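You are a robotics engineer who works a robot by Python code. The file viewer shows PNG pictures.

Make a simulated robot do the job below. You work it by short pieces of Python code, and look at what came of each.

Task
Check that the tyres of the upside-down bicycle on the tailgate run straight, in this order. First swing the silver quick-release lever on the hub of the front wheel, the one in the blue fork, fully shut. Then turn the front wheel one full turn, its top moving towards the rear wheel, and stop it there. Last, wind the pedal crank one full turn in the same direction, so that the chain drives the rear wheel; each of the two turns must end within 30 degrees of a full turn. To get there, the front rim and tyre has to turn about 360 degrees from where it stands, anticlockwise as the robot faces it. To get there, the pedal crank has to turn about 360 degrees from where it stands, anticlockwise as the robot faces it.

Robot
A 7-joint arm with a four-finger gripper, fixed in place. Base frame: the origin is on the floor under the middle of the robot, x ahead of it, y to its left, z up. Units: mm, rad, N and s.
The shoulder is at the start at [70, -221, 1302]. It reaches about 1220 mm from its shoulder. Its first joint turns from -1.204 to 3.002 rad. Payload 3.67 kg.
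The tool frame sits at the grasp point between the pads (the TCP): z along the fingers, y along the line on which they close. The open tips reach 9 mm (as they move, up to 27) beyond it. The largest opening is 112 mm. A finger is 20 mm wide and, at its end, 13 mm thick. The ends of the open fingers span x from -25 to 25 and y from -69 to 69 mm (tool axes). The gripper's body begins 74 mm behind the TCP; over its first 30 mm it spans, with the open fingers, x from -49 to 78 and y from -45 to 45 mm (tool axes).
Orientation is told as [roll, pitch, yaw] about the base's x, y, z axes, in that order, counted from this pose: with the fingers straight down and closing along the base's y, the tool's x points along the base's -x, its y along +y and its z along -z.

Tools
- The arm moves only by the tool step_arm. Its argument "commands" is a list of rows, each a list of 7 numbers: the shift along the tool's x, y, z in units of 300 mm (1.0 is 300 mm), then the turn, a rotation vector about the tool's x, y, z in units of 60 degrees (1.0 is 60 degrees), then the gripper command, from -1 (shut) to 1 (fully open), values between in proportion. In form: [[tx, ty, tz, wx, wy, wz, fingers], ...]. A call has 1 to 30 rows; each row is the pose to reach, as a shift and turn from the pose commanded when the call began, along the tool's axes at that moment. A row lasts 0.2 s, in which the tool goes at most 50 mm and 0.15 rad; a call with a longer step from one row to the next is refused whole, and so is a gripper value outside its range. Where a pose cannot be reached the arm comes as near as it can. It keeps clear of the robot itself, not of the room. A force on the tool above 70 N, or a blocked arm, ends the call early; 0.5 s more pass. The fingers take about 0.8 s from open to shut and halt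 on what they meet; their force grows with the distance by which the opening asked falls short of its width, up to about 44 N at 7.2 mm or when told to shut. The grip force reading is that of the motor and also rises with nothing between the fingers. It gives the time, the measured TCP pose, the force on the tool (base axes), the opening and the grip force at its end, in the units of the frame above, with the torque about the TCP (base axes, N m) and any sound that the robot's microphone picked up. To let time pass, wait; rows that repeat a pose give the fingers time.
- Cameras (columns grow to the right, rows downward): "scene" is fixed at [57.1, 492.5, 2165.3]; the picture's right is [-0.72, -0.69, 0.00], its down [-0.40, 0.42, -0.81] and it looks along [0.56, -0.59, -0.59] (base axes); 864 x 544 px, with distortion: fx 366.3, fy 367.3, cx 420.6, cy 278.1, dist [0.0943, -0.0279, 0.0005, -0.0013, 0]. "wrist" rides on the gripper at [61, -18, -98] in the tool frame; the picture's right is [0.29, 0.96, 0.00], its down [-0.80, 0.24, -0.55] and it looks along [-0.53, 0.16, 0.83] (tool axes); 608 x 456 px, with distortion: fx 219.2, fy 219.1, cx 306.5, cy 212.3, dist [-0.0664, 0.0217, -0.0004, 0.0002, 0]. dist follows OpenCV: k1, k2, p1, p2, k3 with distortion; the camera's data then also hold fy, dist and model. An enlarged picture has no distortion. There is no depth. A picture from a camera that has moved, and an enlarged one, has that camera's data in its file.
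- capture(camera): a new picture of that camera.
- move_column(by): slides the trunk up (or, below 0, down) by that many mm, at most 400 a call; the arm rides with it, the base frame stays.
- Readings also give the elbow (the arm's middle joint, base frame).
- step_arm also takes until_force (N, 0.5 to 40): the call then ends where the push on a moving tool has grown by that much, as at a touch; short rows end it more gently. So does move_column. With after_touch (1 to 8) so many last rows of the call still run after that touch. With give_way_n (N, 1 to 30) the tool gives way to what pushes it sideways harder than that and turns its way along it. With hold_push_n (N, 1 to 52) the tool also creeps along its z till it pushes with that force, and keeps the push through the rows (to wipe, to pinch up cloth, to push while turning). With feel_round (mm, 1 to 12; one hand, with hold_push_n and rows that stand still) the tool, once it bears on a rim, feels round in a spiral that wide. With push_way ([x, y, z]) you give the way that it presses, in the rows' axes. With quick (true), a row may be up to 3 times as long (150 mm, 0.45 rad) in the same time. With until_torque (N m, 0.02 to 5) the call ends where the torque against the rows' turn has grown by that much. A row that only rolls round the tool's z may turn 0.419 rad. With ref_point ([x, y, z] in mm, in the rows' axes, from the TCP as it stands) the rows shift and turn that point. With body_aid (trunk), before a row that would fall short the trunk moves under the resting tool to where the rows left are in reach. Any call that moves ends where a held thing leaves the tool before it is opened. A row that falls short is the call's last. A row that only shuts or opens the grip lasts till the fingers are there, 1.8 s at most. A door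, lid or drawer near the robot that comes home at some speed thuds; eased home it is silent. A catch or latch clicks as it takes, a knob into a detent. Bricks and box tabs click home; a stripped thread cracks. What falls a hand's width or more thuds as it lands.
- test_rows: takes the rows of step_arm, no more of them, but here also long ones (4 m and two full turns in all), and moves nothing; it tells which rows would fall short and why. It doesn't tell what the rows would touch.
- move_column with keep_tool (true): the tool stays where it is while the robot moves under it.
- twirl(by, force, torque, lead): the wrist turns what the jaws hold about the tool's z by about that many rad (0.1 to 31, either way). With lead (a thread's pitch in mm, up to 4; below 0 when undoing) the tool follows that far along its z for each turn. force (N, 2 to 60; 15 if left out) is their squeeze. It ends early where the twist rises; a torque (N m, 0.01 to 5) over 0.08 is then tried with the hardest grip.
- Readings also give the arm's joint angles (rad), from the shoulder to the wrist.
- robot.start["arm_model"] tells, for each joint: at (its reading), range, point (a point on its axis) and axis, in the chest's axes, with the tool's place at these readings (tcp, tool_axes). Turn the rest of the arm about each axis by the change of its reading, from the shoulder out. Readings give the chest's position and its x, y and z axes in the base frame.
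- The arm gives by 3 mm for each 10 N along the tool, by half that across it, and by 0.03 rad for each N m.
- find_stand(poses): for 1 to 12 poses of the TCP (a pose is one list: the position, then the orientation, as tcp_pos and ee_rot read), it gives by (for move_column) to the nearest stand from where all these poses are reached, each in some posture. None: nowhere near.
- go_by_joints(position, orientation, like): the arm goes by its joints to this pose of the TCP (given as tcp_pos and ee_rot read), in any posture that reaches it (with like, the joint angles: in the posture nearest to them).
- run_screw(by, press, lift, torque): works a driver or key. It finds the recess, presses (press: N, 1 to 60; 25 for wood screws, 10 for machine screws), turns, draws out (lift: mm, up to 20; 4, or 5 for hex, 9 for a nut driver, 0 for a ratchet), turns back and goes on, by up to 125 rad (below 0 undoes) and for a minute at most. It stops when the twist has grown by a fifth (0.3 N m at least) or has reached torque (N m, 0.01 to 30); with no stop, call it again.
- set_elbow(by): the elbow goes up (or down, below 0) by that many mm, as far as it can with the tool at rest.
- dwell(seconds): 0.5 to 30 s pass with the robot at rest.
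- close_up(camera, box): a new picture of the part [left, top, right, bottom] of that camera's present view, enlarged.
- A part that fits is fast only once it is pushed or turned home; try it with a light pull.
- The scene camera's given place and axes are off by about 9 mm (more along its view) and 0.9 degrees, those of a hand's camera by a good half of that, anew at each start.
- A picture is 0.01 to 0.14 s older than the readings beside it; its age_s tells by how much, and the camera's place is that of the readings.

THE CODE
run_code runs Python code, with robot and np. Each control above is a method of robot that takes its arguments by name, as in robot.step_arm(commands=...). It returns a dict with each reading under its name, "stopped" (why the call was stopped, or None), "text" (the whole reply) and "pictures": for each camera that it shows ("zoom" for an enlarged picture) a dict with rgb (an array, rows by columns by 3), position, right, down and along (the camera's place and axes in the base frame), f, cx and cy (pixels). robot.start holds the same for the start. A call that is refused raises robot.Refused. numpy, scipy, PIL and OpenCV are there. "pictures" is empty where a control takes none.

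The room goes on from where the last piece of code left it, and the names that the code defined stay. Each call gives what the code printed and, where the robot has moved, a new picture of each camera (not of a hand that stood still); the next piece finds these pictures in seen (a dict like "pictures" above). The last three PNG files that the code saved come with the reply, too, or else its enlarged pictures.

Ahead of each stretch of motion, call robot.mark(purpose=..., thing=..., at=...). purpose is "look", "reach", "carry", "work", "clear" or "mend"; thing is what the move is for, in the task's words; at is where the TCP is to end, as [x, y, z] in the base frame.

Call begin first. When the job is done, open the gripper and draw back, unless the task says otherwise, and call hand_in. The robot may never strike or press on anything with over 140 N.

Request:
begin()

```text
The code runs in /workdir/runs/start0.
time: 0.0
tcp_pos: [426.8, -598.2, 1780.1]
ee_rot: [0.0, 0.001, -0.001]
ft_force: [0.2, -0.6, 0.2]
torque: [-0.03, -0.02, 0.01]
grip_width: 112.0
grip_force: 0.1
joint angles: [2.955, -0.049, -1.079, 1.183, 0.199, -1.906, -1.004]
elbow: [180.7, -227.9, 1811.7]
trunk travel left (down, up): [-750.0, 90.0]
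chest position: [0.2, -0.1, 1302.1]
chest axes: [[1.0, -0.0002, -0.0001], [0.0002, 1.0, 0.0004], [0.0001, -0.0004, 1.0]]
at 0 s; pictures: scene, wrist
```

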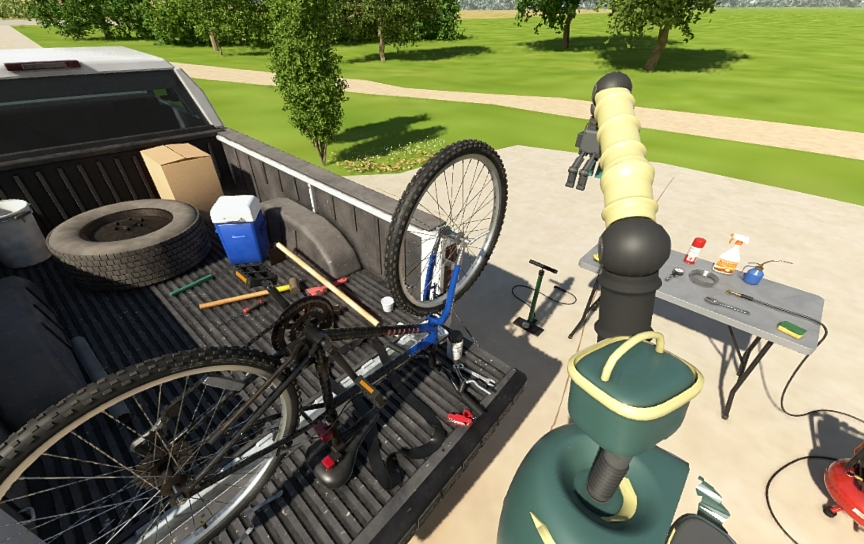

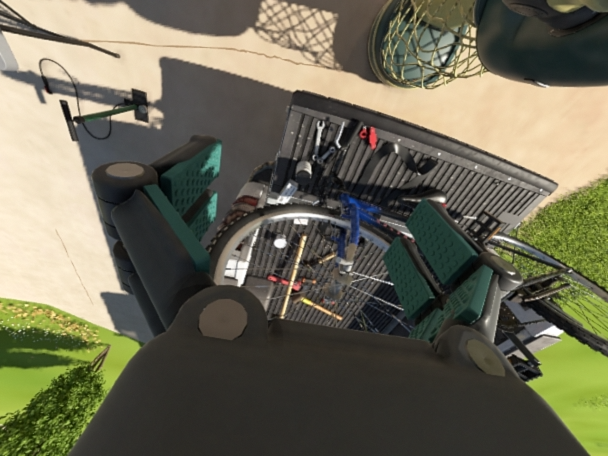

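```python
import json
s=robot.start
print({k:v for k,v in s.items() if k not in('pictures','text')})
for c,p in s['pictures'].items():
    print(c,{k:v for k,v in p.items() if k!='rgb'})
from PIL import Image
def save(p,n):
    Image.fromarray(p['rgb']).save(n)
Z={}
for n,(c,b) in dict(a=('scene',[370,130,530,330]),b=('scene',[410,210,490,280]),c=('scene',[250,270,420,440])).items():
    r=robot.close_up(camera=c,box=b); Z[n]=r['pictures']['zoom']; save(Z[n],n+'.png')
    print({k:v for k,v in Z[n].items() if k!='rgb'}, Z[n]['rgb'].shape)
```

```text
{'stopped': None, 'time': 0.0, 'tcp_pos': [426.8, -598.2, 1780.1], 'ee_rot': [0.0, 0.001, -0.001], 'ft_force': [0.2, -0.6, 0.2], 'torque': [-0.03, -0.02, 0.01], 'grip_width': 112.0, 'grip_force': 0.1, 'joint angles': [2.955, -0.049, -1.079, 1.183, 0.199, -1.906, -1.004], 'elbow': [180.7, -227.9, 1811.7], 'trunk travel left (down, up)': [-750.0, 90.0], 'chest position': [0.2, -0.1, 1302.1], 'chest axes': [[1.0, -0.0002, -0.0001], [0.0002, 1.0, 0.0004], [0.0001, -0.0004, 1.0]], 'arm_model': {'at': [2.95519, -0.04922, -1.07861, 1.18333, 0.19844, -1.9052, -1.00391], 'range': [[-1.15192, 2.96706], [-0.40143, 2.56563], [-2.56563, 2.56563], [0.03491, 2.51327], [-2.86234, 2.86234], [-2.00713, 2.00713], [-3.00197, 3.00197]], 'point': [[69.9, -135.6, 0.1], [69.9, -220.9, 0.2], [98.7, -213.2, 153.3], [183.3, -227.3, 508.9], [261.0, -335.7, 593.4], [426.5, -595.6, 701.0], [426.6, -595.7, 646.0]], 'axis': [[0.0, -1.0, 0.0004], [0.9827, -0.0001, -0.1852], [0.185, 0.0497, 0.9815], [0.8618, 0.4719, -0.1863], [0.5073, -0.7962, 0.3297], [-0.8434, -0.5372, 0.0002], [0.0007, -0.0015, -1.0]], 'slides': [False, False, False, False, False, False, False], 'tcp': [426.7, -596.0, 479.5], 'tool_axes': [[-1.0, -0.0003, -0.0007], [-0.0003, 1.0, -0.0015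], [0.0007, -0.0015, -1.0]]}}
scene {'position': array([  57.1,  492.5, 2165.3]), 'right': array([-0.7242, -0.6896,  0.    ]), 'down': array([-0.4039,  0.4242, -0.8105]), 'along': array([ 0.5589, -0.587 , -0.5857]), 'f': 366.3, 'cx': 420.6, 'cy': 278.1, 'fy': 367.3, 'dist': array([ 0.0943, -0.0279,  0.0005, -0.0013,  0.    ]), 'model': 'radial', 'age_s': 0.131}
wrist {'position': array([ 366.3, -616.3, 1879.5]), 'right': array([-2.890e-01,  9.574e-01, -4.000e-04]), 'down': array([0.7969, 0.2407, 0.5541]), 'along': array([ 0.5304,  0.1599, -0.8325]), 'f': 219.2, 'cx': 306.5, 'cy': 212.3, 'fy': 219.1, 'dist': array([-0.0664,  0.0217, -0.0004,  0.0002,  0.    ]), 'model': 'radial', 'age_s': 0.114}
{'position': array([  57.1,  492.5, 2165.3]), 'right': array([-0.7242, -0.6896,  0.    ]), 'down': array([-0.4039,  0.4242, -0.8105]), 'along': array([ 0.5589, -0.587 , -0.5857]), 'f': 1010.3, 'cx': 351.8, 'cy': 401.6, 'age_s': 0.131} (544, 864, 3)
{'position': array([  57.1,  492.5, 2165.3]), 'right': array([-0.7242, -0.6896,  0.    ]), 'down': array([-0.4039,  0.4242, -0.8105]), 'along': array([ 0.5589, -0.587 , -0.5857]), 'f': 2863.3, 'cx': 202.9, 'cy': 529.2, 'age_s': 0.131} (544, 864, 3)
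{'position': array([  57.1,  492.5, 2165.3]), 'right': array([-0.7242, -0.6896,  0.    ]), 'down': array([-0.4039,  0.4242, -0.8105]), 'along': array([ 0.5589, -0.587 , -0.5857]), 'f': 1195.0, 'cx': 705.4, 'cy': 26.3, 'age_s': 0.131} (544, 864, 3)
at 0 s; pictures: a.png, b.png, c.png
```

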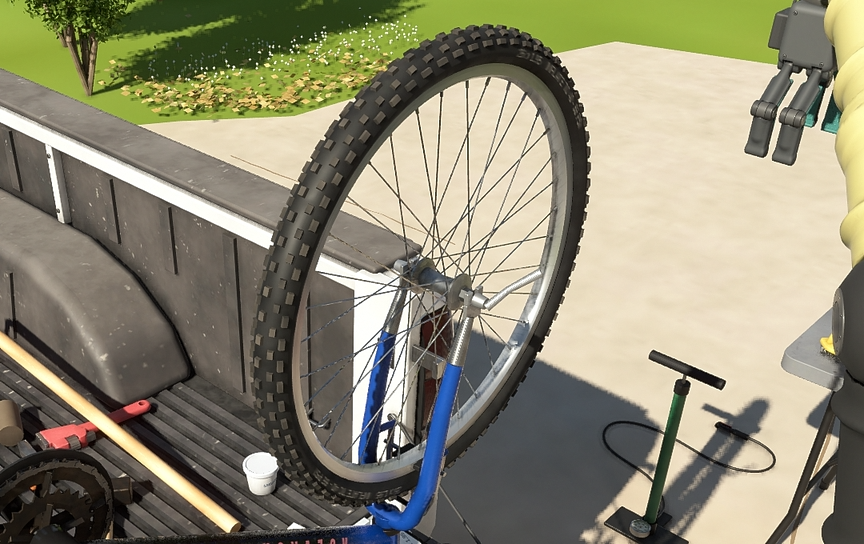

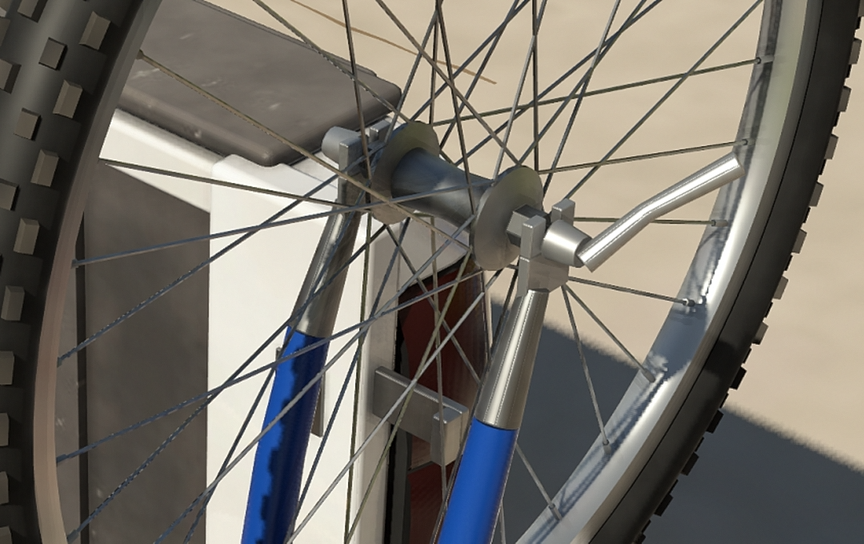

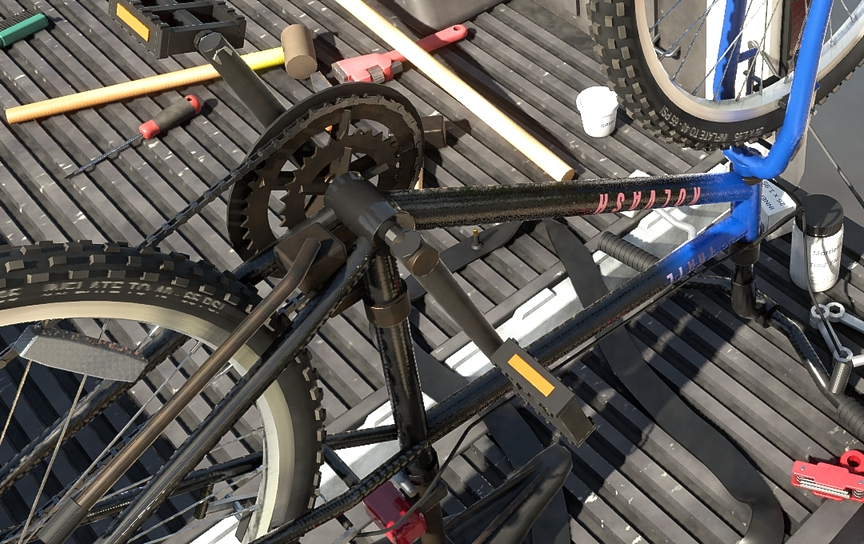

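```python
for n,(c,b) in dict(d=('wrist',[290,180,420,320]),e=('wrist',[200,150,500,370]),f=('scene',[0,300,340,544])).items():
    r=robot.close_up(camera=c,box=b); Z[n]=r['pictures']['zoom']; save(Z[n],n+'.png')
    print({k:v for k,v in Z[n].items() if k!='rgb'}, Z[n]['rgb'].shape)
```

```text
{'position': array([ 366.3, -616.3, 1879.5]), 'right': array([-2.890e-01,  9.574e-01, -4.000e-04]), 'down': array([0.7969, 0.2407, 0.5541]), 'along': array([ 0.5304,  0.1599, -0.8325]), 'f': 691.7, 'cx': 145.7, 'cy': 103.5, 'age_s': 0.114} (454, 608, 3)
{'position': array([ 366.3, -616.3, 1879.5]), 'right': array([-2.890e-01,  9.574e-01, -4.000e-04]), 'down': array([0.7969, 0.2407, 0.5541]), 'along': array([ 0.5304,  0.1599, -0.8325]), 'f': 423.2, 'cx': 214.4, 'cy': 129.3, 'age_s': 0.114} (454, 608, 3)
{'position': array([  57.1,  492.5, 2165.3]), 'right': array([-0.7242, -0.6896,  0.    ]), 'down': array([-0.4039,  0.4242, -0.8105]), 'along': array([ 0.5589, -0.587 , -0.5857]), 'f': 851.6, 'cx': 976.0, 'cy': -46.8, 'age_s': 0.131} (544, 864, 3)
at 0 s; pictures: d.png, e.png, f.png
```

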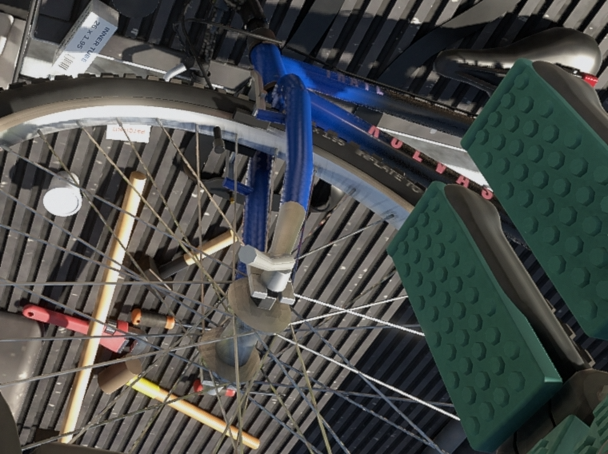

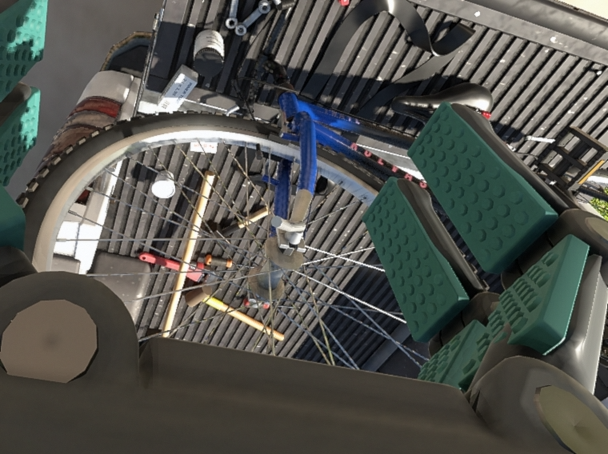

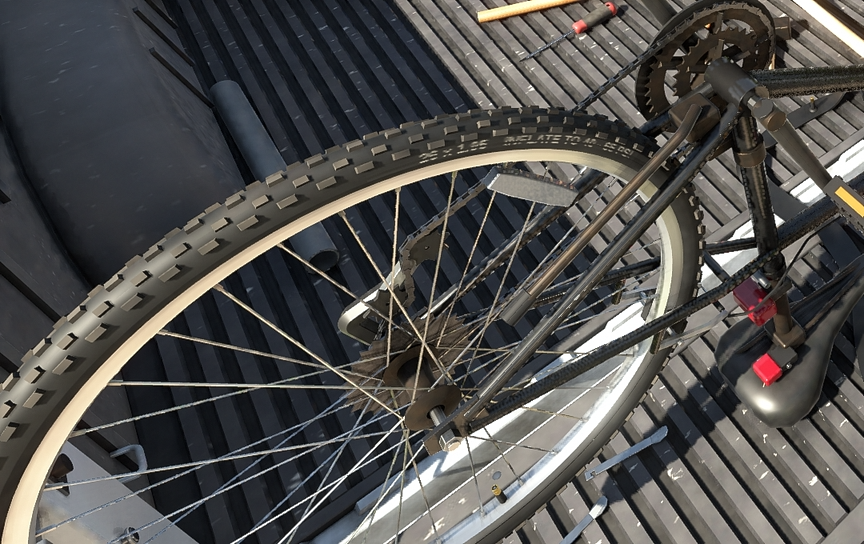

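```python
import cv2
def ray(p,u,v):
    if 'dist' in p and p.get('dist') is not None:
        K=np.array([[p['f'],0,p['cx']],[0,p['fy'],p['cy']],[0,0,1]])
        x,y=cv2.undistortPointsIter(np.array([[[u,v]]],float),K,np.array(p['dist']),None,None,(3,100,1e-9))[0,0]
    else:
        x,y=(u-p['cx'])/p['f'],(v-p['cy'])/p['f']
    d=np.array(p['along'])+x*np.array(p['right'])+y*np.array(p['down'])
    return np.array(p['position'],float),d/np.linalg.norm(d)
def proj(p,X):
    X=np.atleast_2d(X)-p['position']
    c=np.stack([X@p['right'],X@p['down'],X@p['along']],1)
    x,y=c[:,0]/c[:,2],c[:,1]/c[:,2]
    if 'dist' in p and p.get('dist') is not None:
        k1,k2,p1,p2,k3=p['dist']; r2=x*x+y*y; g=1+k1*r2+k2*r2*r2+k3*r2**3
        x,y=x*g+2*p1*x*y+p2*(r2+2*x*x), y*g+p1*(r2+2*y*y)+2*p2*x*y
        return np.stack([p['f']*x+p['cx'],p['fy']*y+p['cy']],1)
    return np.stack([p['f']*x+p['cx'],p['f']*y+p['cy']],1)
def tri(*obs):
    A=np.zeros((3,3));b=np.zeros(3);R=[]
    for p,u,v in obs:
        o,d=ray(p,u,v);M=np.eye(3)-np.outer(d,d);A+=M;b+=M@o;R.append((o,M))
    X=np.linalg.solve(A,b)
    return X.round(1),[round(float(np.linalg.norm(M@(X-o))),1) for o,M in R]
def zoom(c,b,n):
    r=robot.close_up(camera=c,box=b); Z[n]=r['pictures']['zoom']; save(Z[n],n+'.png'); return Z[n]
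zoom('wrist',[315,240,375,300],'g'); zoom('scene',[435,222,485,258],'h'); zoom('wrist',[470,190,608,380],'i')
print('tip',tri((Z['b'],738,163),(Z['d'],247,255)))
print('pivot',tri((Z['b'],585,258),(Z['d'],285,266)))
print('flange near',tri((Z['b'],508,217),(Z['d'],259,305)))
print('flange far',tri((Z['b'],402,172),(Z['d'],231,354)))
print('blue end near',tri((Z['b'],495,425),(Z['d'],293,208)))
print('cup',tri((Z['a'],260,464),(Z['d'],62,200)))
```

```text
tip (array([ 650. , -463.8, 1569.3]), [3.8, 3.8])
pivot (array([ 690.6, -413.1, 1527.5]), [4.5, 4.5])
flange near (array([ 735. , -415.6, 1528.8]), [3.4, 3.4])
flange far (array([ 796.3, -414.8, 1528.6]), [3.2, 3.2])
blue end near (array([ 708.6, -383.2, 1442.2]), [1.4, 1.4])
cup (array([1265.7, -513.2,  879.9]), [2.9, 2.9])
at 0 s; pictures: g.png, h.png, i.png
```

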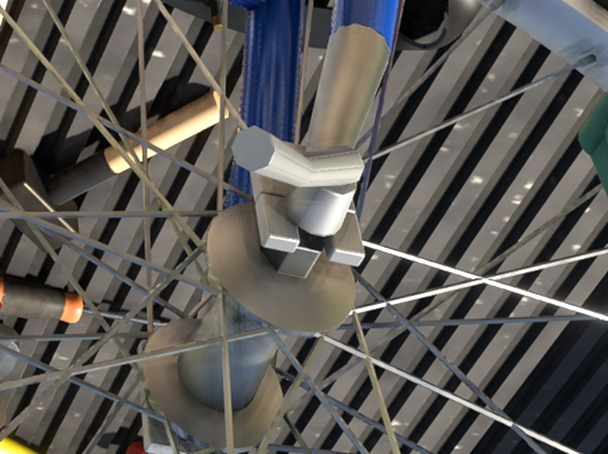

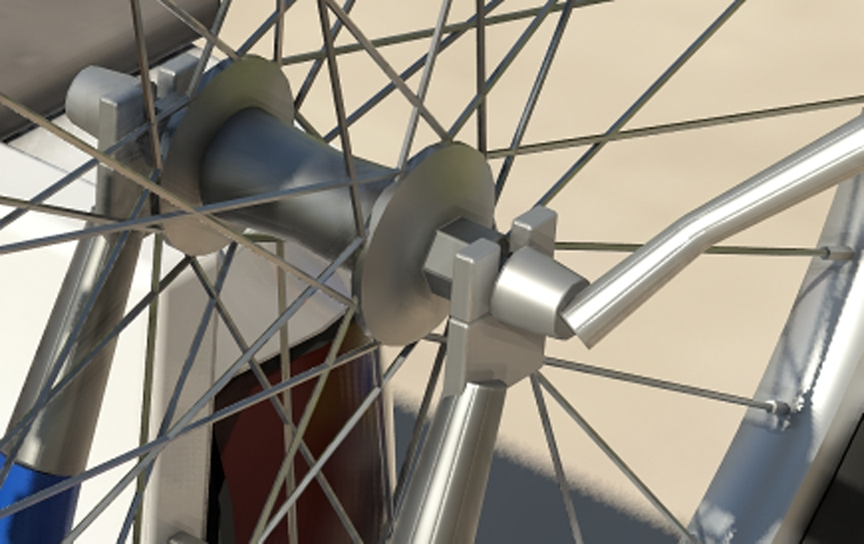

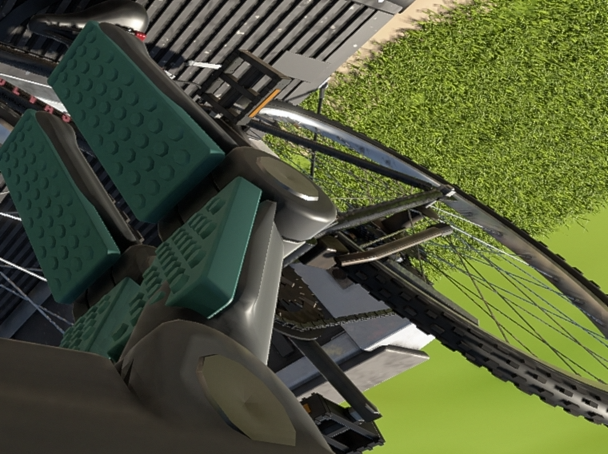

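```python
zoom('scene',[300,325,400,415],'j'); zoom('wrist',[490,195,560,255],'k'); zoom('scene',[555,110,615,200],'l')
print('bend',tri((Z['h'],697,228),(Z['g'],302,172)))
print('base',tri((Z['h'],577,330),(Z['g'],358,168)))
print('tip',tri((Z['b'],738,163),(Z['g'],253,149)))
print('drop1',tri((Z['h'],478,247),(Z['g'],347,257)))
print('drop2',tri((Z['h'],535,216),(Z['g'],281,241)))
```

```text
bend (array([ 675.4, -435.6, 1547.3]), [3.5, 3.5])
base (array([ 687.2, -409.1, 1527.5]), [3.7, 3.7])
tip (array([ 649.9, -463.7, 1569.3]), [3.7, 3.7])
drop1 (array([ 712.4, -404.4, 1540.7]), [3.3, 3.3])
drop2 (array([ 712.8, -426. , 1539.6]), [3.2, 3.2])
at 0 s; pictures: j.png, k.png, l.png
```

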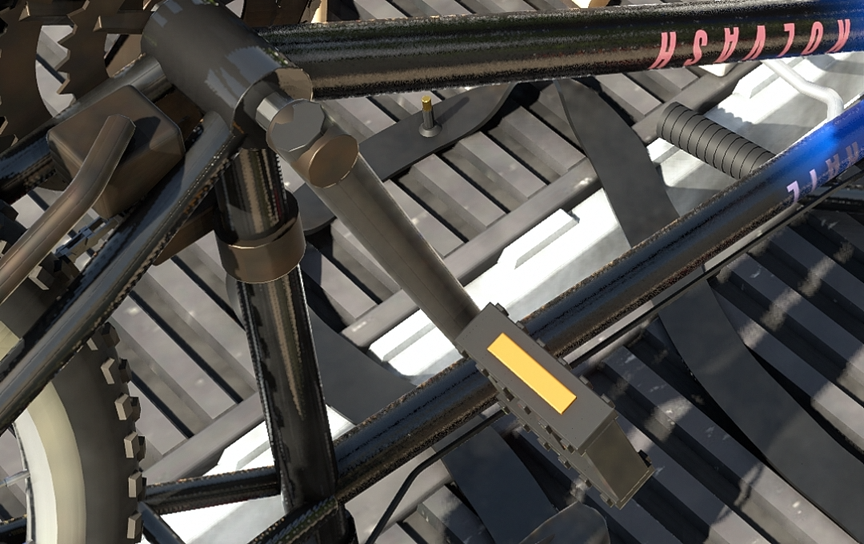

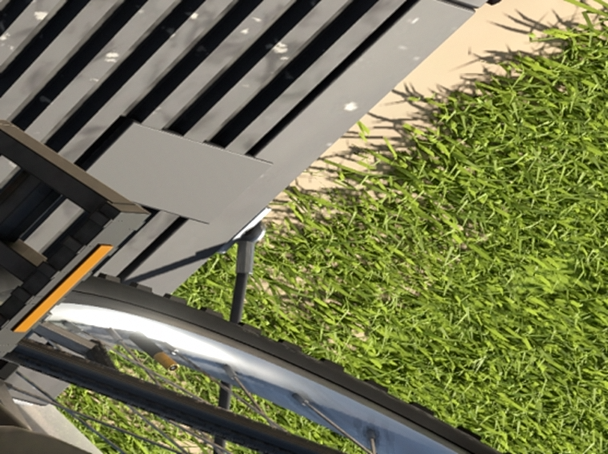

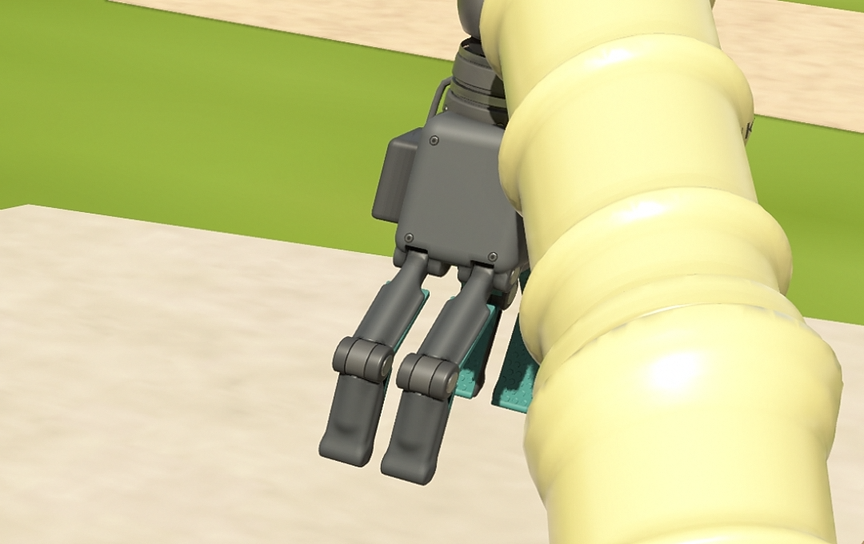

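```python
from scipy.spatial.transform import Rotation as Ro, Slerp
from scipy.optimize import least_squares
np.set_printoptions(suppress=True,precision=3,linewidth=150)
R0=np.diag([-1.,1,-1])
def rpy2R(e): return Ro.from_euler('xyz',e).as_matrix()@R0
def R2rpy(R): return Ro.from_matrix(R@R0.T).as_euler('xyz')
AM=s['arm_model']; q0=np.array(AM['at']); PT=np.array(AM['point']); AX=np.array(AM['axis']); AX/=np.linalg.norm(AX,axis=1)[:,None]; RG=np.array(AM['range'])
def fk(q,zc=1302.1):
    R=np.eye(3);t=np.array([0,0,zc]);pts=[]
    for i in range(7):
        pts.append(R@PT[i]+t)
        Ri=Ro.from_rotvec(AX[i]*(q[i]-q0[i])).as_matrix()
        t=t+R@(PT[i]-Ri@PT[i]); R=R@Ri
    return R@np.array(AM['tcp'])+t, R@np.array(AM['tool_axes']).T, np.array(pts)
def ik(p,R,qi,zc=1302.1,w=3):
    def f(q):
        pp,RR,_=fk(q,zc); return np.r_[pp-p,300*Ro.from_matrix(RR@R.T).as_rotvec(),w*(q-qi)]
    r=least_squares(f,np.clip(qi,RG[:,0]+.021,RG[:,1]-.021),bounds=(RG[:,0]+.02,RG[:,1]-.02))
    return r.x,np.linalg.norm(r.fun[:6])
def unit(v): v=np.array(v,float); return v/np.linalg.norm(v)
def frame(z,x):
    z=unit(z); x=unit(np.array(x,float)-z*(z@np.array(x,float))); return np.stack([x,np.cross(z,x),z],1)
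CUR=dict(p=np.array(s['tcp_pos']),R=rpy2R(s['ee_rot']),g=1.0)
def rows_of(path,cur=None):
    cur=cur or CUR; out=[]
    for p,R,g in path:
        out.append([*(cur['R'].T@(p-cur['p'])/300),*(Ro.from_matrix(cur['R'].T@R).as_rotvec()/(np.pi/3)),g])
    return [[float(x) for x in r] for r in out]
print(np.linalg.norm(PT[3]-PT[1]),np.linalg.norm(PT[5]-PT[3]),np.linalg.norm(np.array(AM['tcp'])-PT[5]))
X=np.array([1.,0,0])
piv=np.array([689.,-412,1528]); tip=np.array([649.9,-463.7,1569.3]); bend=np.array([675.4,-435.6,1547.3])
d=tip-piv; sv=-unit([0,d[1],d[2]]); av=-X; hv=np.cross(X,sv); print(sv,hv)
def edgepose(th,r,phi,ex=25,ez=27,lat=0):
    th,phi=np.radians([th,phi]); z=-av*np.cos(phi)+sv*np.sin(phi); R=frame(z,sv)
    e=piv+r*(sv*np.cos(th)+av*np.sin(th))+lat*hv
    return e-R@np.array([ex,0,ez]),R
q=q0.copy()
p1,R1=edgepose(170,75,30)
p0=p1-R1[:,2]*110
print(p0,p1,R2rpy(R1),np.degrees(Ro.from_matrix(CUR['R'].T@R1).magnitude()))
sl=Slerp([0,1],Ro.from_matrix([CUR['R'],R1]))
for t in np.linspace(0,1,8):
    q,e=ik(CUR['p']+(p0-CUR['p'])*t,sl(t).as_matrix(),q); print(q,round(e,1),fk(q)[2][3].round(),fk(q)[2][5].round())
for th,phi in[(170,30),(130,20),(90,10),(45,-5),(0,-20)]:
    q,e=ik(*edgepose(th,65,phi),q); print(th,q,round(e,1),fk(q)[2][3].round(),fk(q)[2][5].round())
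path=[(CUR['p']+(p0-CUR['p'])*t,sl(t).as_matrix(),0) for t in np.linspace(0,1,16)[1:]]+[(p1,R1,-1)]+[(*edgepose(th,65,phi),-1) for th,phi in[(170,30),(130,20),(90,10),(45,-5),(0,-20)]]
print(robot.test_rows(commands=rows_of(path))['text'])
```

```text
521.2256804878285 481.3455515531436 221.50045146680853
[-0.     0.781 -0.624] [-0.     0.624  0.781]
[ 569.831 -540.144 1630.366] [ 665.094 -497.172 1596.038] [ 1.191 -0.571 -0.934] 77.42359949597657
[ 2.947 -0.05  -1.092  1.183  0.206 -1.906 -1.013] 0.0 [ 187. -227. 1810.] [ 427. -598. 2002.]
[ 2.947 -0.054 -1.12   1.25   0.393 -1.871 -0.932] 0.0 [ 186. -225. 1810.] [ 416. -614. 1977.]
[ 2.947 -0.065 -1.146  1.337  0.577 -1.818 -0.874] 0.0 [ 185. -220. 1811.] [ 404. -628. 1945.]
[ 2.947 -0.078 -1.164  1.437  0.756 -1.755 -0.837] 0.0 [ 185. -214. 1811.] [ 393. -637. 1906.]
[ 2.947 -0.091 -1.171  1.547  0.933 -1.687 -0.821] 0.0 [ 184. -207. 1811.] [ 384. -642. 1861.]
[ 2.947 -0.102 -1.166  1.662  1.112 -1.618 -0.827] 0.0 [ 185. -201. 1810.] [ 378. -642. 1811.]
[ 2.947 -0.107 -1.145  1.778  1.297 -1.553 -0.854] 0.0 [ 185. -198. 1810.] [ 376. -637. 1757.]
[ 2.947 -0.104 -1.107  1.889  1.493 -1.496 -0.902] 0.0 [ 186. -199. 1810.] [ 378. -627. 1700.]
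170 [ 2.838 -0.147 -0.981  1.889  1.647 -1.4   -0.92 ] 0.0 [ 244. -175. 1791.] [ 475. -576. 1659.]
130 [ 2.894 -0.241 -0.995  2.1    1.811 -1.344 -1.049] 0.0 [ 215. -127. 1794.] [ 414. -529. 1622.]
90 [ 2.899 -0.355 -0.964  2.294  2.06  -1.311 -1.177] 0.0 [ 210.  -68. 1781.] [ 384. -465. 1570.]
45 [ 2.947 -0.381 -0.717  2.443  2.546 -1.192 -1.463] 4.9 [ 192.  -49. 1779.] [ 395. -383. 1498.]
0 [ 2.916 -0.381 -0.591  2.426  2.842 -1.156 -1.6  ] 41.6 [ 209.  -46. 1773.] [ 432. -349. 1473.]
would fall short: row 19, 20, 21 (row 19: the arm would meet the robot's body; short by 24.0 mm and 0.087 rad; another posture of the arm reaches the last pose; with body_aid the robot looks for a place from which the rows are in reach)
at 0 s; pictures: scene, wrist
```

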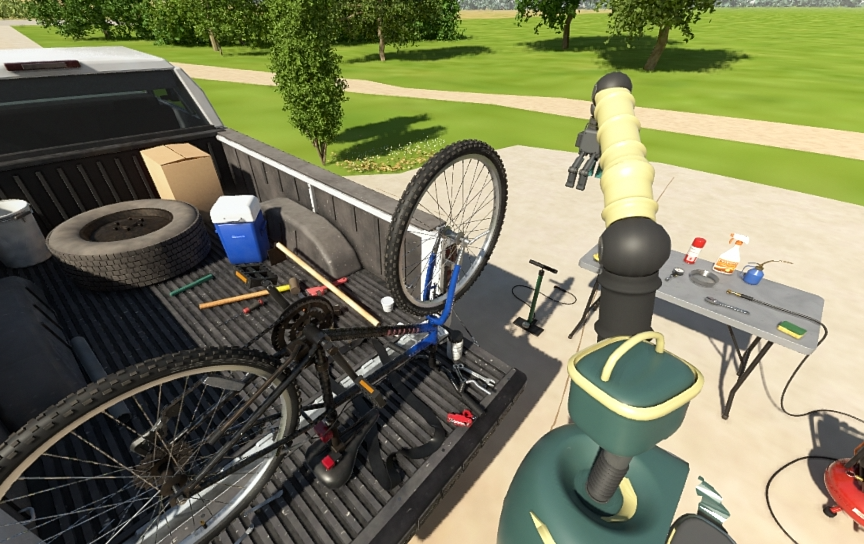

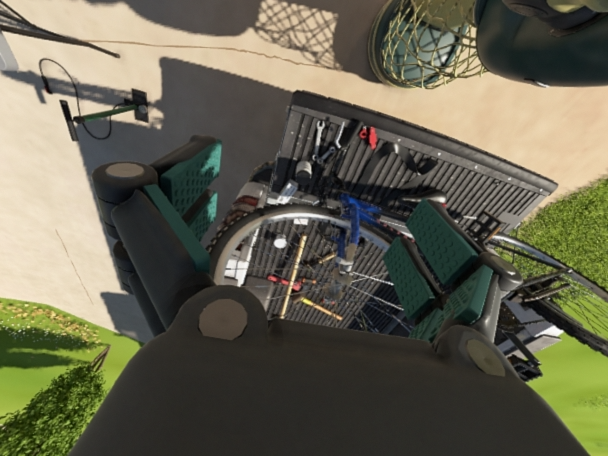

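```python
def onx(p,u,v,x):
    o,d=ray(p,u,v); return (o+d*(x-o[0])/d[0]).round(1)
print('refl outer',tri((Z['j'],568,406),(Z['k'],106,246)))
print('refl inner',tri((Z['j'],495,341),(Z['k'],20,331)))
print('corner',tri((Z['j'],616,414),(Z['k'],150,213)))
print('rear nut',tri((Z['f'],452,441),(Z['i'],448,191)))
print('BB',onx(Z['j'],297,125,685), onx(Z['j'],200,55,765))
def swivel(q,zc=1302.1):
    P=fk(q,zc)[2]; S,E,W=P[1],P[3],P[5]; n=unit(W-S); dn=unit(np.array([0,0,-1.])+n*n[2]); rt=np.cross(dn,n)
    return np.degrees(np.arctan2((E-S)@rt,(E-S)@dn))
def family(p,R,zc=1302.1,n=60,seed=0):
    rg=np.random.default_rng(seed); out=[]
    for i in range(n):
        q,e=ik(p,R,rg.uniform(RG[:,0],RG[:,1]),zc,w=.01)
        if e<1: out.append((swivel(q,zc),q))
    out.sort(key=lambda a:a[0]); return out
for nm,(p,R) in dict(a=edgepose(170,65,30),b=edgepose(0,65,-15)).items():
    print(nm)
    for sw,q in family(p,R,n=30): print(round(sw),q,fk(q)[2][3].round())
```

```text
refl outer (array([ 591.5,  122.2, 1325.3]), [1.3, 1.3])
refl inner (array([ 643. ,  122.2, 1325.7]), [1.2, 1.2])
corner (array([ 567.6,  114.3, 1334.2]), [1.6, 1.6])
rear nut (array([ 681.5,  557.3, 1321.6]), [2.5, 2.5])
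BB [ 685.   174.7 1475. ] [ 765.   172.7 1460.1]
a
-167 [ 2.947 -0.064 -0.86   1.889  1.553 -1.254 -0.924] [ 194. -215. 1809.]
-161 [ 2.885 -0.114 -0.93   1.889 -1.533  1.339  2.218] [ 223. -191. 1800.]
-158 [ 2.847 -0.141 -0.972  1.889 -1.501  1.388  2.221] [ 240. -178. 1793.]
-131 [ 2.512 -0.287 -1.335  1.889 -1.246  1.767  2.296] [ 376. -108. 1708.]
-122 [ 2.379 -0.308 -1.478  1.889 -1.143  1.896  2.349] [ 422.  -98. 1666.]
-115 [ 2.279 -0.312 -1.585  1.889 -1.058  1.987  2.398] [ 454.  -96. 1632.]
55 [ 1.409  1.414  2.546  1.889 -1.449 -1.101  1.092] [ 175. -731. 1316.]
55 [ 1.409  1.414  2.546  1.889 -1.449 -1.101  1.092] [ 175. -731. 1316.]
55 [ 1.409  1.414  2.546  1.889 -1.449 -1.101  1.092] [ 175. -731. 1316.]
56 [ 1.443  1.421  2.505  1.889  1.699  1.091 -2.051] [ 172. -732. 1319.]
61 [ 1.809  1.463  2.091  1.889 -1.393 -1.025  1.079] [ 150. -734. 1341.]
61 [ 1.811  1.463  2.09   1.889  1.749  1.025 -2.063] [ 150. -734. 1341.]
62 [-1.132  1.669 -1.267  1.889 -1.374 -1.001  1.074] [ 143. -735. 1349.]
64 [ 2.194  1.476  1.676  1.889 -1.359 -0.982  1.069] [ 137. -735. 1355.]
64 [ 2.245  1.476  1.622  1.889  1.786  0.977 -2.074] [ 135. -735. 1357.]
65 [ 2.374  1.476  1.484  1.889 -1.345 -0.964  1.064] [ 131. -735. 1362.]
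68 [ 2.743  1.465  1.085  1.889  1.831  0.924 -2.09 ] [ 119. -734. 1376.]
70 [ 2.947  1.449  0.86   1.889 -1.285 -0.895  1.042] [ 111. -734. 1387.]
70 [ 2.947  1.449  0.86   1.889  1.857  0.895 -2.1  ] [ 111. -734. 1387.]
71 [-0.118  1.701 -2.368  1.889 -1.272 -0.882  1.036] [ 107. -733. 1392.]
b
-156 [ 2.947 -0.33  -0.487  2.427 -0.179  1.13   1.411] [ 198.  -69. 1784.]
-153 [ 2.916 -0.381 -0.526  2.427 -0.191  1.142  1.48 ] [ 210.  -44. 1772.]
69 [ 1.093  1.265  2.546  2.427  0.248  1.321 -1.071] [ 240. -711. 1248.]
69 [ 1.093  1.265  2.546  2.427  0.248  1.321 -1.071] [ 240. -711. 1248.]
69 [ 1.104  1.27   2.533  2.427  0.249  1.32  -1.065] [ 239. -711. 1251.]
79 [ 1.582  1.37   1.995  2.427  0.249  1.279 -0.9  ] [ 206. -724. 1319.]
79 [ 1.621  1.373  1.953  2.427  0.249  1.277 -0.891] [ 204. -724. 1323.]
80 [ 1.637  1.375  1.936  2.427  0.249  1.276 -0.888] [ 204. -724. 1324.]
83 [ 1.894  1.386  1.659  2.427  0.248  1.263 -0.834] [ 193. -725. 1347.]
87 [ 2.246  1.379  1.282  2.427  0.245  1.246 -0.762] [ 181. -725. 1378.]
92 [-0.564  1.798 -2.221  2.427  0.24   1.226 -0.678] [ 166. -721. 1413.]
94 [ 2.683  1.323  0.802  2.427  0.237  1.218 -0.641] [ 161. -718. 1429.]
96 [ 2.761  1.301  0.712  2.427  0.234  1.211 -0.609] [ 155. -716. 1442.]
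102 [ 2.947  1.218  0.487  2.427  0.223  1.186 -0.496] [ 139. -703. 1488.]
at 0 s; pictures: none, as the robot has not moved
```

```python
SC=s['pictures']['scene']
def ony(p,u,v,y):
    o,d=ray(p,u,v); return (o+d*(y-o[1])/d[1]).round(1)
print('head',ony(SC,633,390,0),ony(SC,572,375,0),ony(SC,700,385,0),ony(SC,630,335,0),'neck',ony(SC,603,490,0),'chest',ony(SC,500,520,0))
print('pedal end',[onx(Z['j'],u,v,568) for u,v in[(616,414),(586,446),(621,507),(653,472)]])
hub=np.array([765.,-415,1529])
def wheelpose(al,tau,r=305,sg=1,hub=hub):
    al,tau=np.radians([al,tau]); rh=np.array([0,-np.cos(al),np.sin(al)]); tg=np.array([0,np.sin(al),np.cos(al)])
    return hub+r*rh, frame(X*np.sin(tau)-rh*np.cos(tau),sg*tg)
def track(poses,q,zc=1302.1):
    Q=[];E=[]
    for p,R in poses:
        q,e=ik(p,R,q,zc,w=1); Q.append(q);E.append(e)
    return np.array(Q),np.array(E)
def show(Q,E,zc=1302.1,k=3):
    for q,e in list(zip(Q,E))[::k]: print('  ',q.round(2),round(e,1),fk(q,zc)[2][3].round(),fk(q,zc)[2][5].round())
for sg in(1,-1):
  for qi in([2.4,1.0,0.9,1,1,1,-1],[2.4,1.0,0.9,1,-1,-1,1],[2.9,-.05,-1.08,1.2,.2,-1.5,-1],[1.5,.8,1,1,0,-1,0]):
    p,R=wheelpose(90,35,sg=sg); q,e=ik(p,R,np.array(qi),w=.01)
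    Qa,Ea=track([wheelpose(a,35,sg=sg) for a in range(90,-1,-10)],q); Qb,Eb=track([wheelpose(a,35,sg=sg) for a in range(100,181,10)],q)
    print(sg,qi); show(np.r_[Qa[::-1],Qb],np.r_[Ea[::-1],Eb])
```

```text
head [  76.     0.  1687.2] [ 161.6   -0.  1647.9] [  15.4    0.  1754.6] [ 108.5    0.  1781. ] neck [  48.9    0.  1418.7] chest [217.5   0.  992.7]
pedal end [array([ 568. ,  112.8, 1330.4]), array([ 568. ,  130.7, 1325.4]), array([ 568. ,  115.2, 1264.9]), array([ 568. ,   95.1, 1270.6])]
1 [2.4, 1.0, 0.9, 1, 1, 1, -1]
   [ 1.81  1.31  1.78  0.99  2.84  1.33 -1.16] 0.0 [ 233. -714. 1350.] [ 638. -901. 1529.]
   [ 2.25  1.05  1.59  0.73  2.38  1.62 -1.19] 0.0 [ 297. -652. 1487.] [ 638. -836. 1772.]
   [ 2.46  0.8   1.47  0.69  2.05  1.75 -1.3 ] 0.0 [ 318. -567. 1602.] [ 638. -658. 1950.]
   [ 2.57  0.63  1.34  0.9   1.81  1.76 -1.32] 0.0 [ 316. -499. 1668.] [ 638. -415. 2015.]
   [ 2.62  0.49  1.21  1.21  1.59  1.78 -1.26] 0.0 [ 319. -437. 1706.] [ 638. -172. 1950.]
   [ 2.61  0.35  1.06  1.53  1.37  1.82 -1.18] 0.0 [ 339. -367. 1724.] [ 638.    6. 1772.]
   [ 2.54  0.19  0.84  1.8   1.13  1.92 -1.08] 0.0 [ 381. -290. 1715.] [ 638.   71. 1529.]
1 [2.4, 1.0, 0.9, 1, -1, -1, 1]
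   [ 2.17  1.3   1.24  0.99 -0.09 -1.31  1.88] 0.0 [ 218. -713. 1389.] [ 638. -901. 1529.]
   [ 2.43  1.03  1.2   0.73 -0.52 -1.56  1.88] 0.0 [ 275. -649. 1518.] [ 638. -836. 1772.]
   [ 2.59  0.77  1.09  0.69 -0.81 -1.66  1.78] 0.0 [ 292. -559. 1631.] [ 638. -658. 1950.]
   [ 2.71  0.58  0.98  0.9  -1.06 -1.63  1.78] 0.0 [ 277. -481. 1704.] [ 638. -415. 2015.]
   [ 2.78  0.41  0.88  1.21 -1.3  -1.59  1.85] 0.0 [ 264. -401. 1751.] [ 638. -172. 1950.]
   [ 2.79  0.22  0.77  1.53 -1.54 -1.59  1.98] 0.0 [ 272. -307. 1775.] [ 638.    6. 1772.]
   [ 2.71  0.    0.61  1.8  -1.8  -1.67  2.15] 0.0 [ 316. -200. 1761.] [ 638.   71. 1529.]
1 [2.9, -0.05, -1.08, 1.2, 0.2, -1.5, -1]
   [ 2.56  0.66 -0.58  0.99  1.39 -1.76  1.31] 0.0 [ 315. -556. 1618.] [ 638. -901. 1529.]
   [ 2.6   0.49 -0.73  0.73  1.21 -1.77  1.31] 0.0 [ 323. -486. 1673.] [ 638. -836. 1772.]
   [ 2.66  0.23 -0.87  0.69  1.02 -1.73  1.19] 0.0 [ 323. -365. 1735.] [ 638. -658. 1950.]
   [ 2.71 -0.15 -0.97  0.9   0.86 -1.55  0.99] 0.0 [ 304. -174. 1765.] [ 638. -415. 2015.]
   [ 2.92 -0.38 -0.52  1.21  0.24 -1.13  1.09] 0.0 [ 209.  -44. 1772.] [ 638. -172. 1950.]
   [ 2.95 -0.02  0.44  1.53 -1.24 -1.29  1.93] 0.0 [ 203. -197. 1806.] [ 638.    6. 1772.]
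   [ 2.86 -0.3   0.34  1.8  -1.54 -1.31  2.19] 0.0 [ 239.  -56. 1767.] [ 638.   71. 1529.]
1 [1.5, 0.8, 1, 1, 0, -1, 0]
   [ 2.39  1.27  0.89  0.99  0.06 -1.31  1.8 ] 0.0 [ 210. -709. 1420.] [ 638. -901. 1529.]
   [ 2.57  0.98  0.83  0.73 -0.28 -1.53  1.79] 0.0 [ 260. -638. 1550.] [ 638. -836. 1772.]
   [ 2.69  0.71  0.74  0.69 -0.54 -1.6   1.7 ] 0.0 [ 272. -542. 1660.] [ 638. -658. 1950.]
   [ 2.82  0.49  0.64  0.9  -0.78 -1.52  1.69] 0.0 [ 246. -447. 1738.] [ 638. -415. 2015.]
   [ 2.91  0.27  0.56  1.21 -1.03 -1.42  1.77] 0.0 [ 218. -342. 1787.] [ 638. -172. 1950.]
   [ 2.93  0.03  0.49  1.53 -1.29 -1.34  1.94] 0.0 [ 212. -217. 1804.] [ 638.    6. 1772.]
   [ 2.84 -0.25  0.38  1.8  -1.58 -1.37  2.19] 0.0 [ 251.  -81. 1771.] [ 638.   71. 1529.]
-1 [2.4, 1.0, 0.9, 1, 1, 1, -1]
   [1.81 1.31 1.78 0.99 2.84 1.33 1.98] 0.0 [ 233. -714. 1350.] [ 638. -901. 1529.]
   [2.36 1.04 1.35 0.73 2.53 1.58 1.91] 0.0 [ 282. -651. 1506.] [ 638. -836. 1772.]
   [2.54 0.78 1.23 0.69 2.22 1.69 1.81] 0.0 [ 301. -564. 1619.] [ 638. -658. 1950.]
   [2.66 0.61 1.12 0.9  1.98 1.68 1.8 ] 0.0 [ 292. -490. 1690.] [ 638. -415. 2015.]
   [2.72 0.45 1.01 1.21 1.74 1.67 1.87] 0.0 [ 285. -418. 1734.] [ 638. -172. 1950.]
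   [2.72 0.27 0.88 1.53 1.51 1.69 1.98] 0.0 [ 298. -334. 1757.] [ 638.    6. 1772.]
   [2.65 0.08 0.7  1.8  1.26 1.77 2.12] 0.0 [ 342. -239. 1747.] [ 638.   71. 1529.]
-1 [2.4, 1.0, 0.9, 1, -1, -1, 1]
   [ 2.09  1.31  1.37  0.99 -0.14 -1.32 -1.24] 0.0 [ 220. -714. 1380.] [ 638. -901. 1529.]
   [ 2.37  1.04  1.32  0.73 -0.6  -1.58 -1.24] 0.0 [ 281. -651. 1508.] [ 638. -836. 1772.]
   [ 2.55  0.78  1.21  0.69 -0.9  -1.69 -1.34] 0.0 [ 300. -563. 1621.] [ 638. -658. 1950.]
   [ 2.67  0.6   1.09  0.9  -1.15 -1.68 -1.35] 0.0 [ 289. -489. 1692.] [ 638. -415. 2015.]
   [ 2.73  0.44  0.99  1.22 -1.38 -1.65 -1.28] 0.0 [ 282. -416. 1737.] [ 638. -172. 1950.]
   [ 2.73  0.27  0.86  1.53 -1.62 -1.67 -1.16] 0.0 [ 294. -330. 1760.] [ 638.    6. 1772.]
   [ 2.66  0.07  0.68  1.8  -1.87 -1.75 -1.01] 0.0 [ 337. -233. 1749.] [ 638.   71. 1529.]
-1 [2.9, -0.05, -1.08, 1.2, 0.2, -1.5, -1]
   [ 2.68  0.87 -0.22  0.99  0.96 -1.54 -1.74] 0.0 [ 249. -623. 1582.] [ 638. -901. 1529.]
   [ 2.7   0.63 -0.31  0.73  0.75 -1.62 -1.73] 0.0 [ 277. -538. 1660.] [ 638. -836. 1772.]
   [ 2.76  0.36 -0.41  0.69  0.55 -1.6  -1.83] 0.0 [ 280. -417. 1737.] [ 638. -658. 1950.]
   [ 2.86  0.02 -0.48  0.9   0.37 -1.41 -1.96] 0.0 [ 246. -246. 1792.] [ 638. -415. 2015.]
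   [ 2.93 -0.37 -0.5   1.22  0.21 -1.13 -2.03] 0.0 [ 206.  -50. 1775.] [ 638. -172. 1950.]
   [ 2.95 -0.02  0.44  1.53 -1.24 -1.29 -1.21] 0.0 [ 203. -197. 1806.] [ 638.    6. 1772.]
   [ 2.86 -0.3   0.34  1.8  -1.54 -1.31 -0.96] 0.0 [ 239.  -56. 1767.] [ 638.   71. 1529.]
-1 [1.5, 0.8, 1, 1, 0, -1, 0]
   [ 1.91  1.31  1.62  0.99 -0.24 -1.33 -1.19] 0.0 [ 227. -714. 1361.] [ 638. -901. 1529.]
   [ 2.26  1.05  1.57  0.73 -0.75 -1.62 -1.19] 0.0 [ 295. -652. 1488.] [ 638. -836. 1772.]
   [ 2.47  0.8   1.45  0.69 -1.08 -1.74 -1.3 ] 0.0 [ 317. -568. 1603.] [ 638. -658. 1950.]
   [ 2.57  0.63  1.32  0.9  -1.32 -1.76 -1.32] 0.0 [ 314. -499. 1669.] [ 638. -415. 2015.]
   [ 2.62  0.49  1.2   1.22 -1.54 -1.77 -1.26] 0.0 [ 317. -436. 1708.] [ 638. -172. 1950.]
   [ 2.62  0.34  1.05  1.53 -1.76 -1.81 -1.18] 0.0 [ 336. -366. 1727.] [ 638.    6. 1772.]
   [ 2.55  0.18  0.83  1.8  -2.   -1.91 -1.08] 0.0 [ 378. -287. 1718.] [ 638.   71. 1529.]
at 0 s; pictures: none, as the robot has not moved
```

```python
def edge2(th,r,phi,e=(15,13,27),lat=0,tilt=0):
    th,phi,tilt=np.radians([th,phi,tilt]); z=-av*np.cos(phi)+sv*np.sin(phi); z=z*np.cos(tilt)-hv*np.sin(tilt); R=frame(z,-hv)
    E=piv+r*(sv*np.cos(th)+av*np.sin(th))+lat*hv
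    return E-R@np.array(e,float),R
def lerp(pa,Ra,pb,Rb,ts):
    sl=Slerp([0,1],Ro.from_matrix([Ra,Rb])); return [(pa+(pb-pa)*t,sl(t).as_matrix()) for t in ts]
for ph0,ph1,tl in[(35,30,0),(35,20,0),(35,10,0),(35,25,-15),(35,20,15)]:
    p1,R1=edge2(172,70,ph0,tilt=tl); p0=p1-R1[:,2]*100
    P=lerp(CUR['p'],CUR['R'],p0,R1,np.linspace(0,1,13)[1:])+[(p1,R1)]+[edge2(th,65+25*max(0,(40-th)/40),ph1+(ph0-ph1)*max(th,0)/170,tilt=tl) for th in range(165,-20,-15)]
    Q,E=track(P,q0); print(ph0,ph1,tl,robot.test_rows(commands=rows_of([(p,R,-1) for p,R in P]))['text']); show(Q[13:],E[13:],k=4)
```

```text
35 30 0 every row is in reach
   [ 2.86 -0.15 -0.96  1.87  1.56 -1.43 -2.45] 0.0 [ 232. -174. 1795.] [ 476. -571. 1674.]
   [ 2.92 -0.22 -0.96  2.06  1.59 -1.42 -2.54] 0.0 [ 202. -134. 1799.] [ 425. -530. 1642.]
   [ 2.9  -0.3  -0.89  2.16  1.72 -1.37 -2.61] 0.0 [ 212.  -96. 1788.] [ 437. -476. 1599.]
   [ 2.81 -0.33 -0.79  2.13  1.89 -1.3  -2.62] 0.0 [ 257.  -75. 1767.] [ 506. -433. 1564.]
35 20 0 would fall short: row 20, 21, 22, 23, 24, 25, 26 (row 20: the arm would meet the robot's body; short by 12.0 mm and 0.017 rad; another posture of the arm reaches the last pose; with body_aid the robot looks for a place from which the rows are in reach)
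   [ 2.86 -0.15 -0.96  1.88  1.56 -1.43 -2.45] 0.0 [ 232. -173. 1796.] [ 475. -570. 1674.]
   [ 2.93 -0.25 -0.96  2.1   1.65 -1.39 -2.57] 0.0 [ 197. -124. 1798.] [ 416. -519. 1633.]
   [ 2.91 -0.34 -0.88  2.23  1.86 -1.33 -2.66] 0.0 [ 206.  -74. 1784.] [ 421. -455. 1581.]
   [ 2.83 -0.38 -0.75  2.22  2.1  -1.23 -2.72] 0.0 [ 245.  -51. 1763.] [ 486. -403. 1540.]
35 10 0 would fall short: row 19, 20, 21, 22, 23, 24, 25, 26 (row 19: the arm would meet the robot's body; short by 18.0 mm and 0.035 rad; another posture of the arm reaches the last pose; with body_aid the robot looks for a place from which the rows are in reach)
   [ 2.87 -0.15 -0.96  1.88  1.57 -1.43 -2.45] 0.0 [ 231. -172. 1796.] [ 474. -569. 1673.]
   [ 2.94 -0.27 -0.96  2.13  1.72 -1.36 -2.6 ] 0.0 [ 194. -113. 1797.] [ 407. -508. 1624.]
   [ 2.92 -0.38 -0.86  2.3   2.02 -1.29 -2.73] 0.0 [ 203.  -53. 1777.] [ 409. -432. 1563.]
   [ 2.88 -0.38 -0.65  2.29  2.34 -1.13 -2.88] 0.0 [ 223.  -48. 1769.] [ 472. -371. 1515.]
35 25 -15 every row is in reach
   [ 2.88 -0.02 -0.9   1.88  1.66 -1.56 -2.57] 0.0 [ 226. -240. 1799.] [ 479. -609. 1622.]
   [ 2.94 -0.09 -0.91  2.08  1.7  -1.55 -2.69] 0.0 [ 195. -203. 1808.] [ 424. -563. 1585.]
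   [ 2.92 -0.15 -0.83  2.21  1.86 -1.51 -2.81] 0.0 [ 209. -170. 1802.] [ 433. -505. 1538.]
   [ 2.82 -0.18 -0.7   2.18  2.06 -1.45 -2.87] 0.0 [ 259. -150. 1783.] [ 499. -458. 1501.]
35 20 15 would fall short: row 17, 18, 19, 20, 21, 22, 23, 24, 25, 26 (row 17: the arm would meet the robot's body; short by 17.0 mm and 0.017 rad; another posture of the arm reaches the last pose; with body_aid the robot looks for a place from which the rows are in reach)
   [ 2.86 -0.25 -0.98  1.85  1.41 -1.28 -2.3 ] 0.0 [ 232. -121. 1787.] [ 485. -525. 1719.]
   [ 2.93 -0.36 -0.97  2.06  1.51 -1.22 -2.39] 0.0 [ 196.  -66. 1784.] [ 427. -475. 1679.]
   [ 2.95 -0.38 -0.84  2.17  1.68 -1.09 -2.49] 18.2 [ 189.  -52. 1781.] [ 441. -430. 1622.]
   [ 2.95 -0.38 -0.63  2.17  1.89 -0.86 -2.55] 4.8 [ 194.  -47. 1778.] [ 500. -365. 1586.]
at 0 s; pictures: scene, wrist
```

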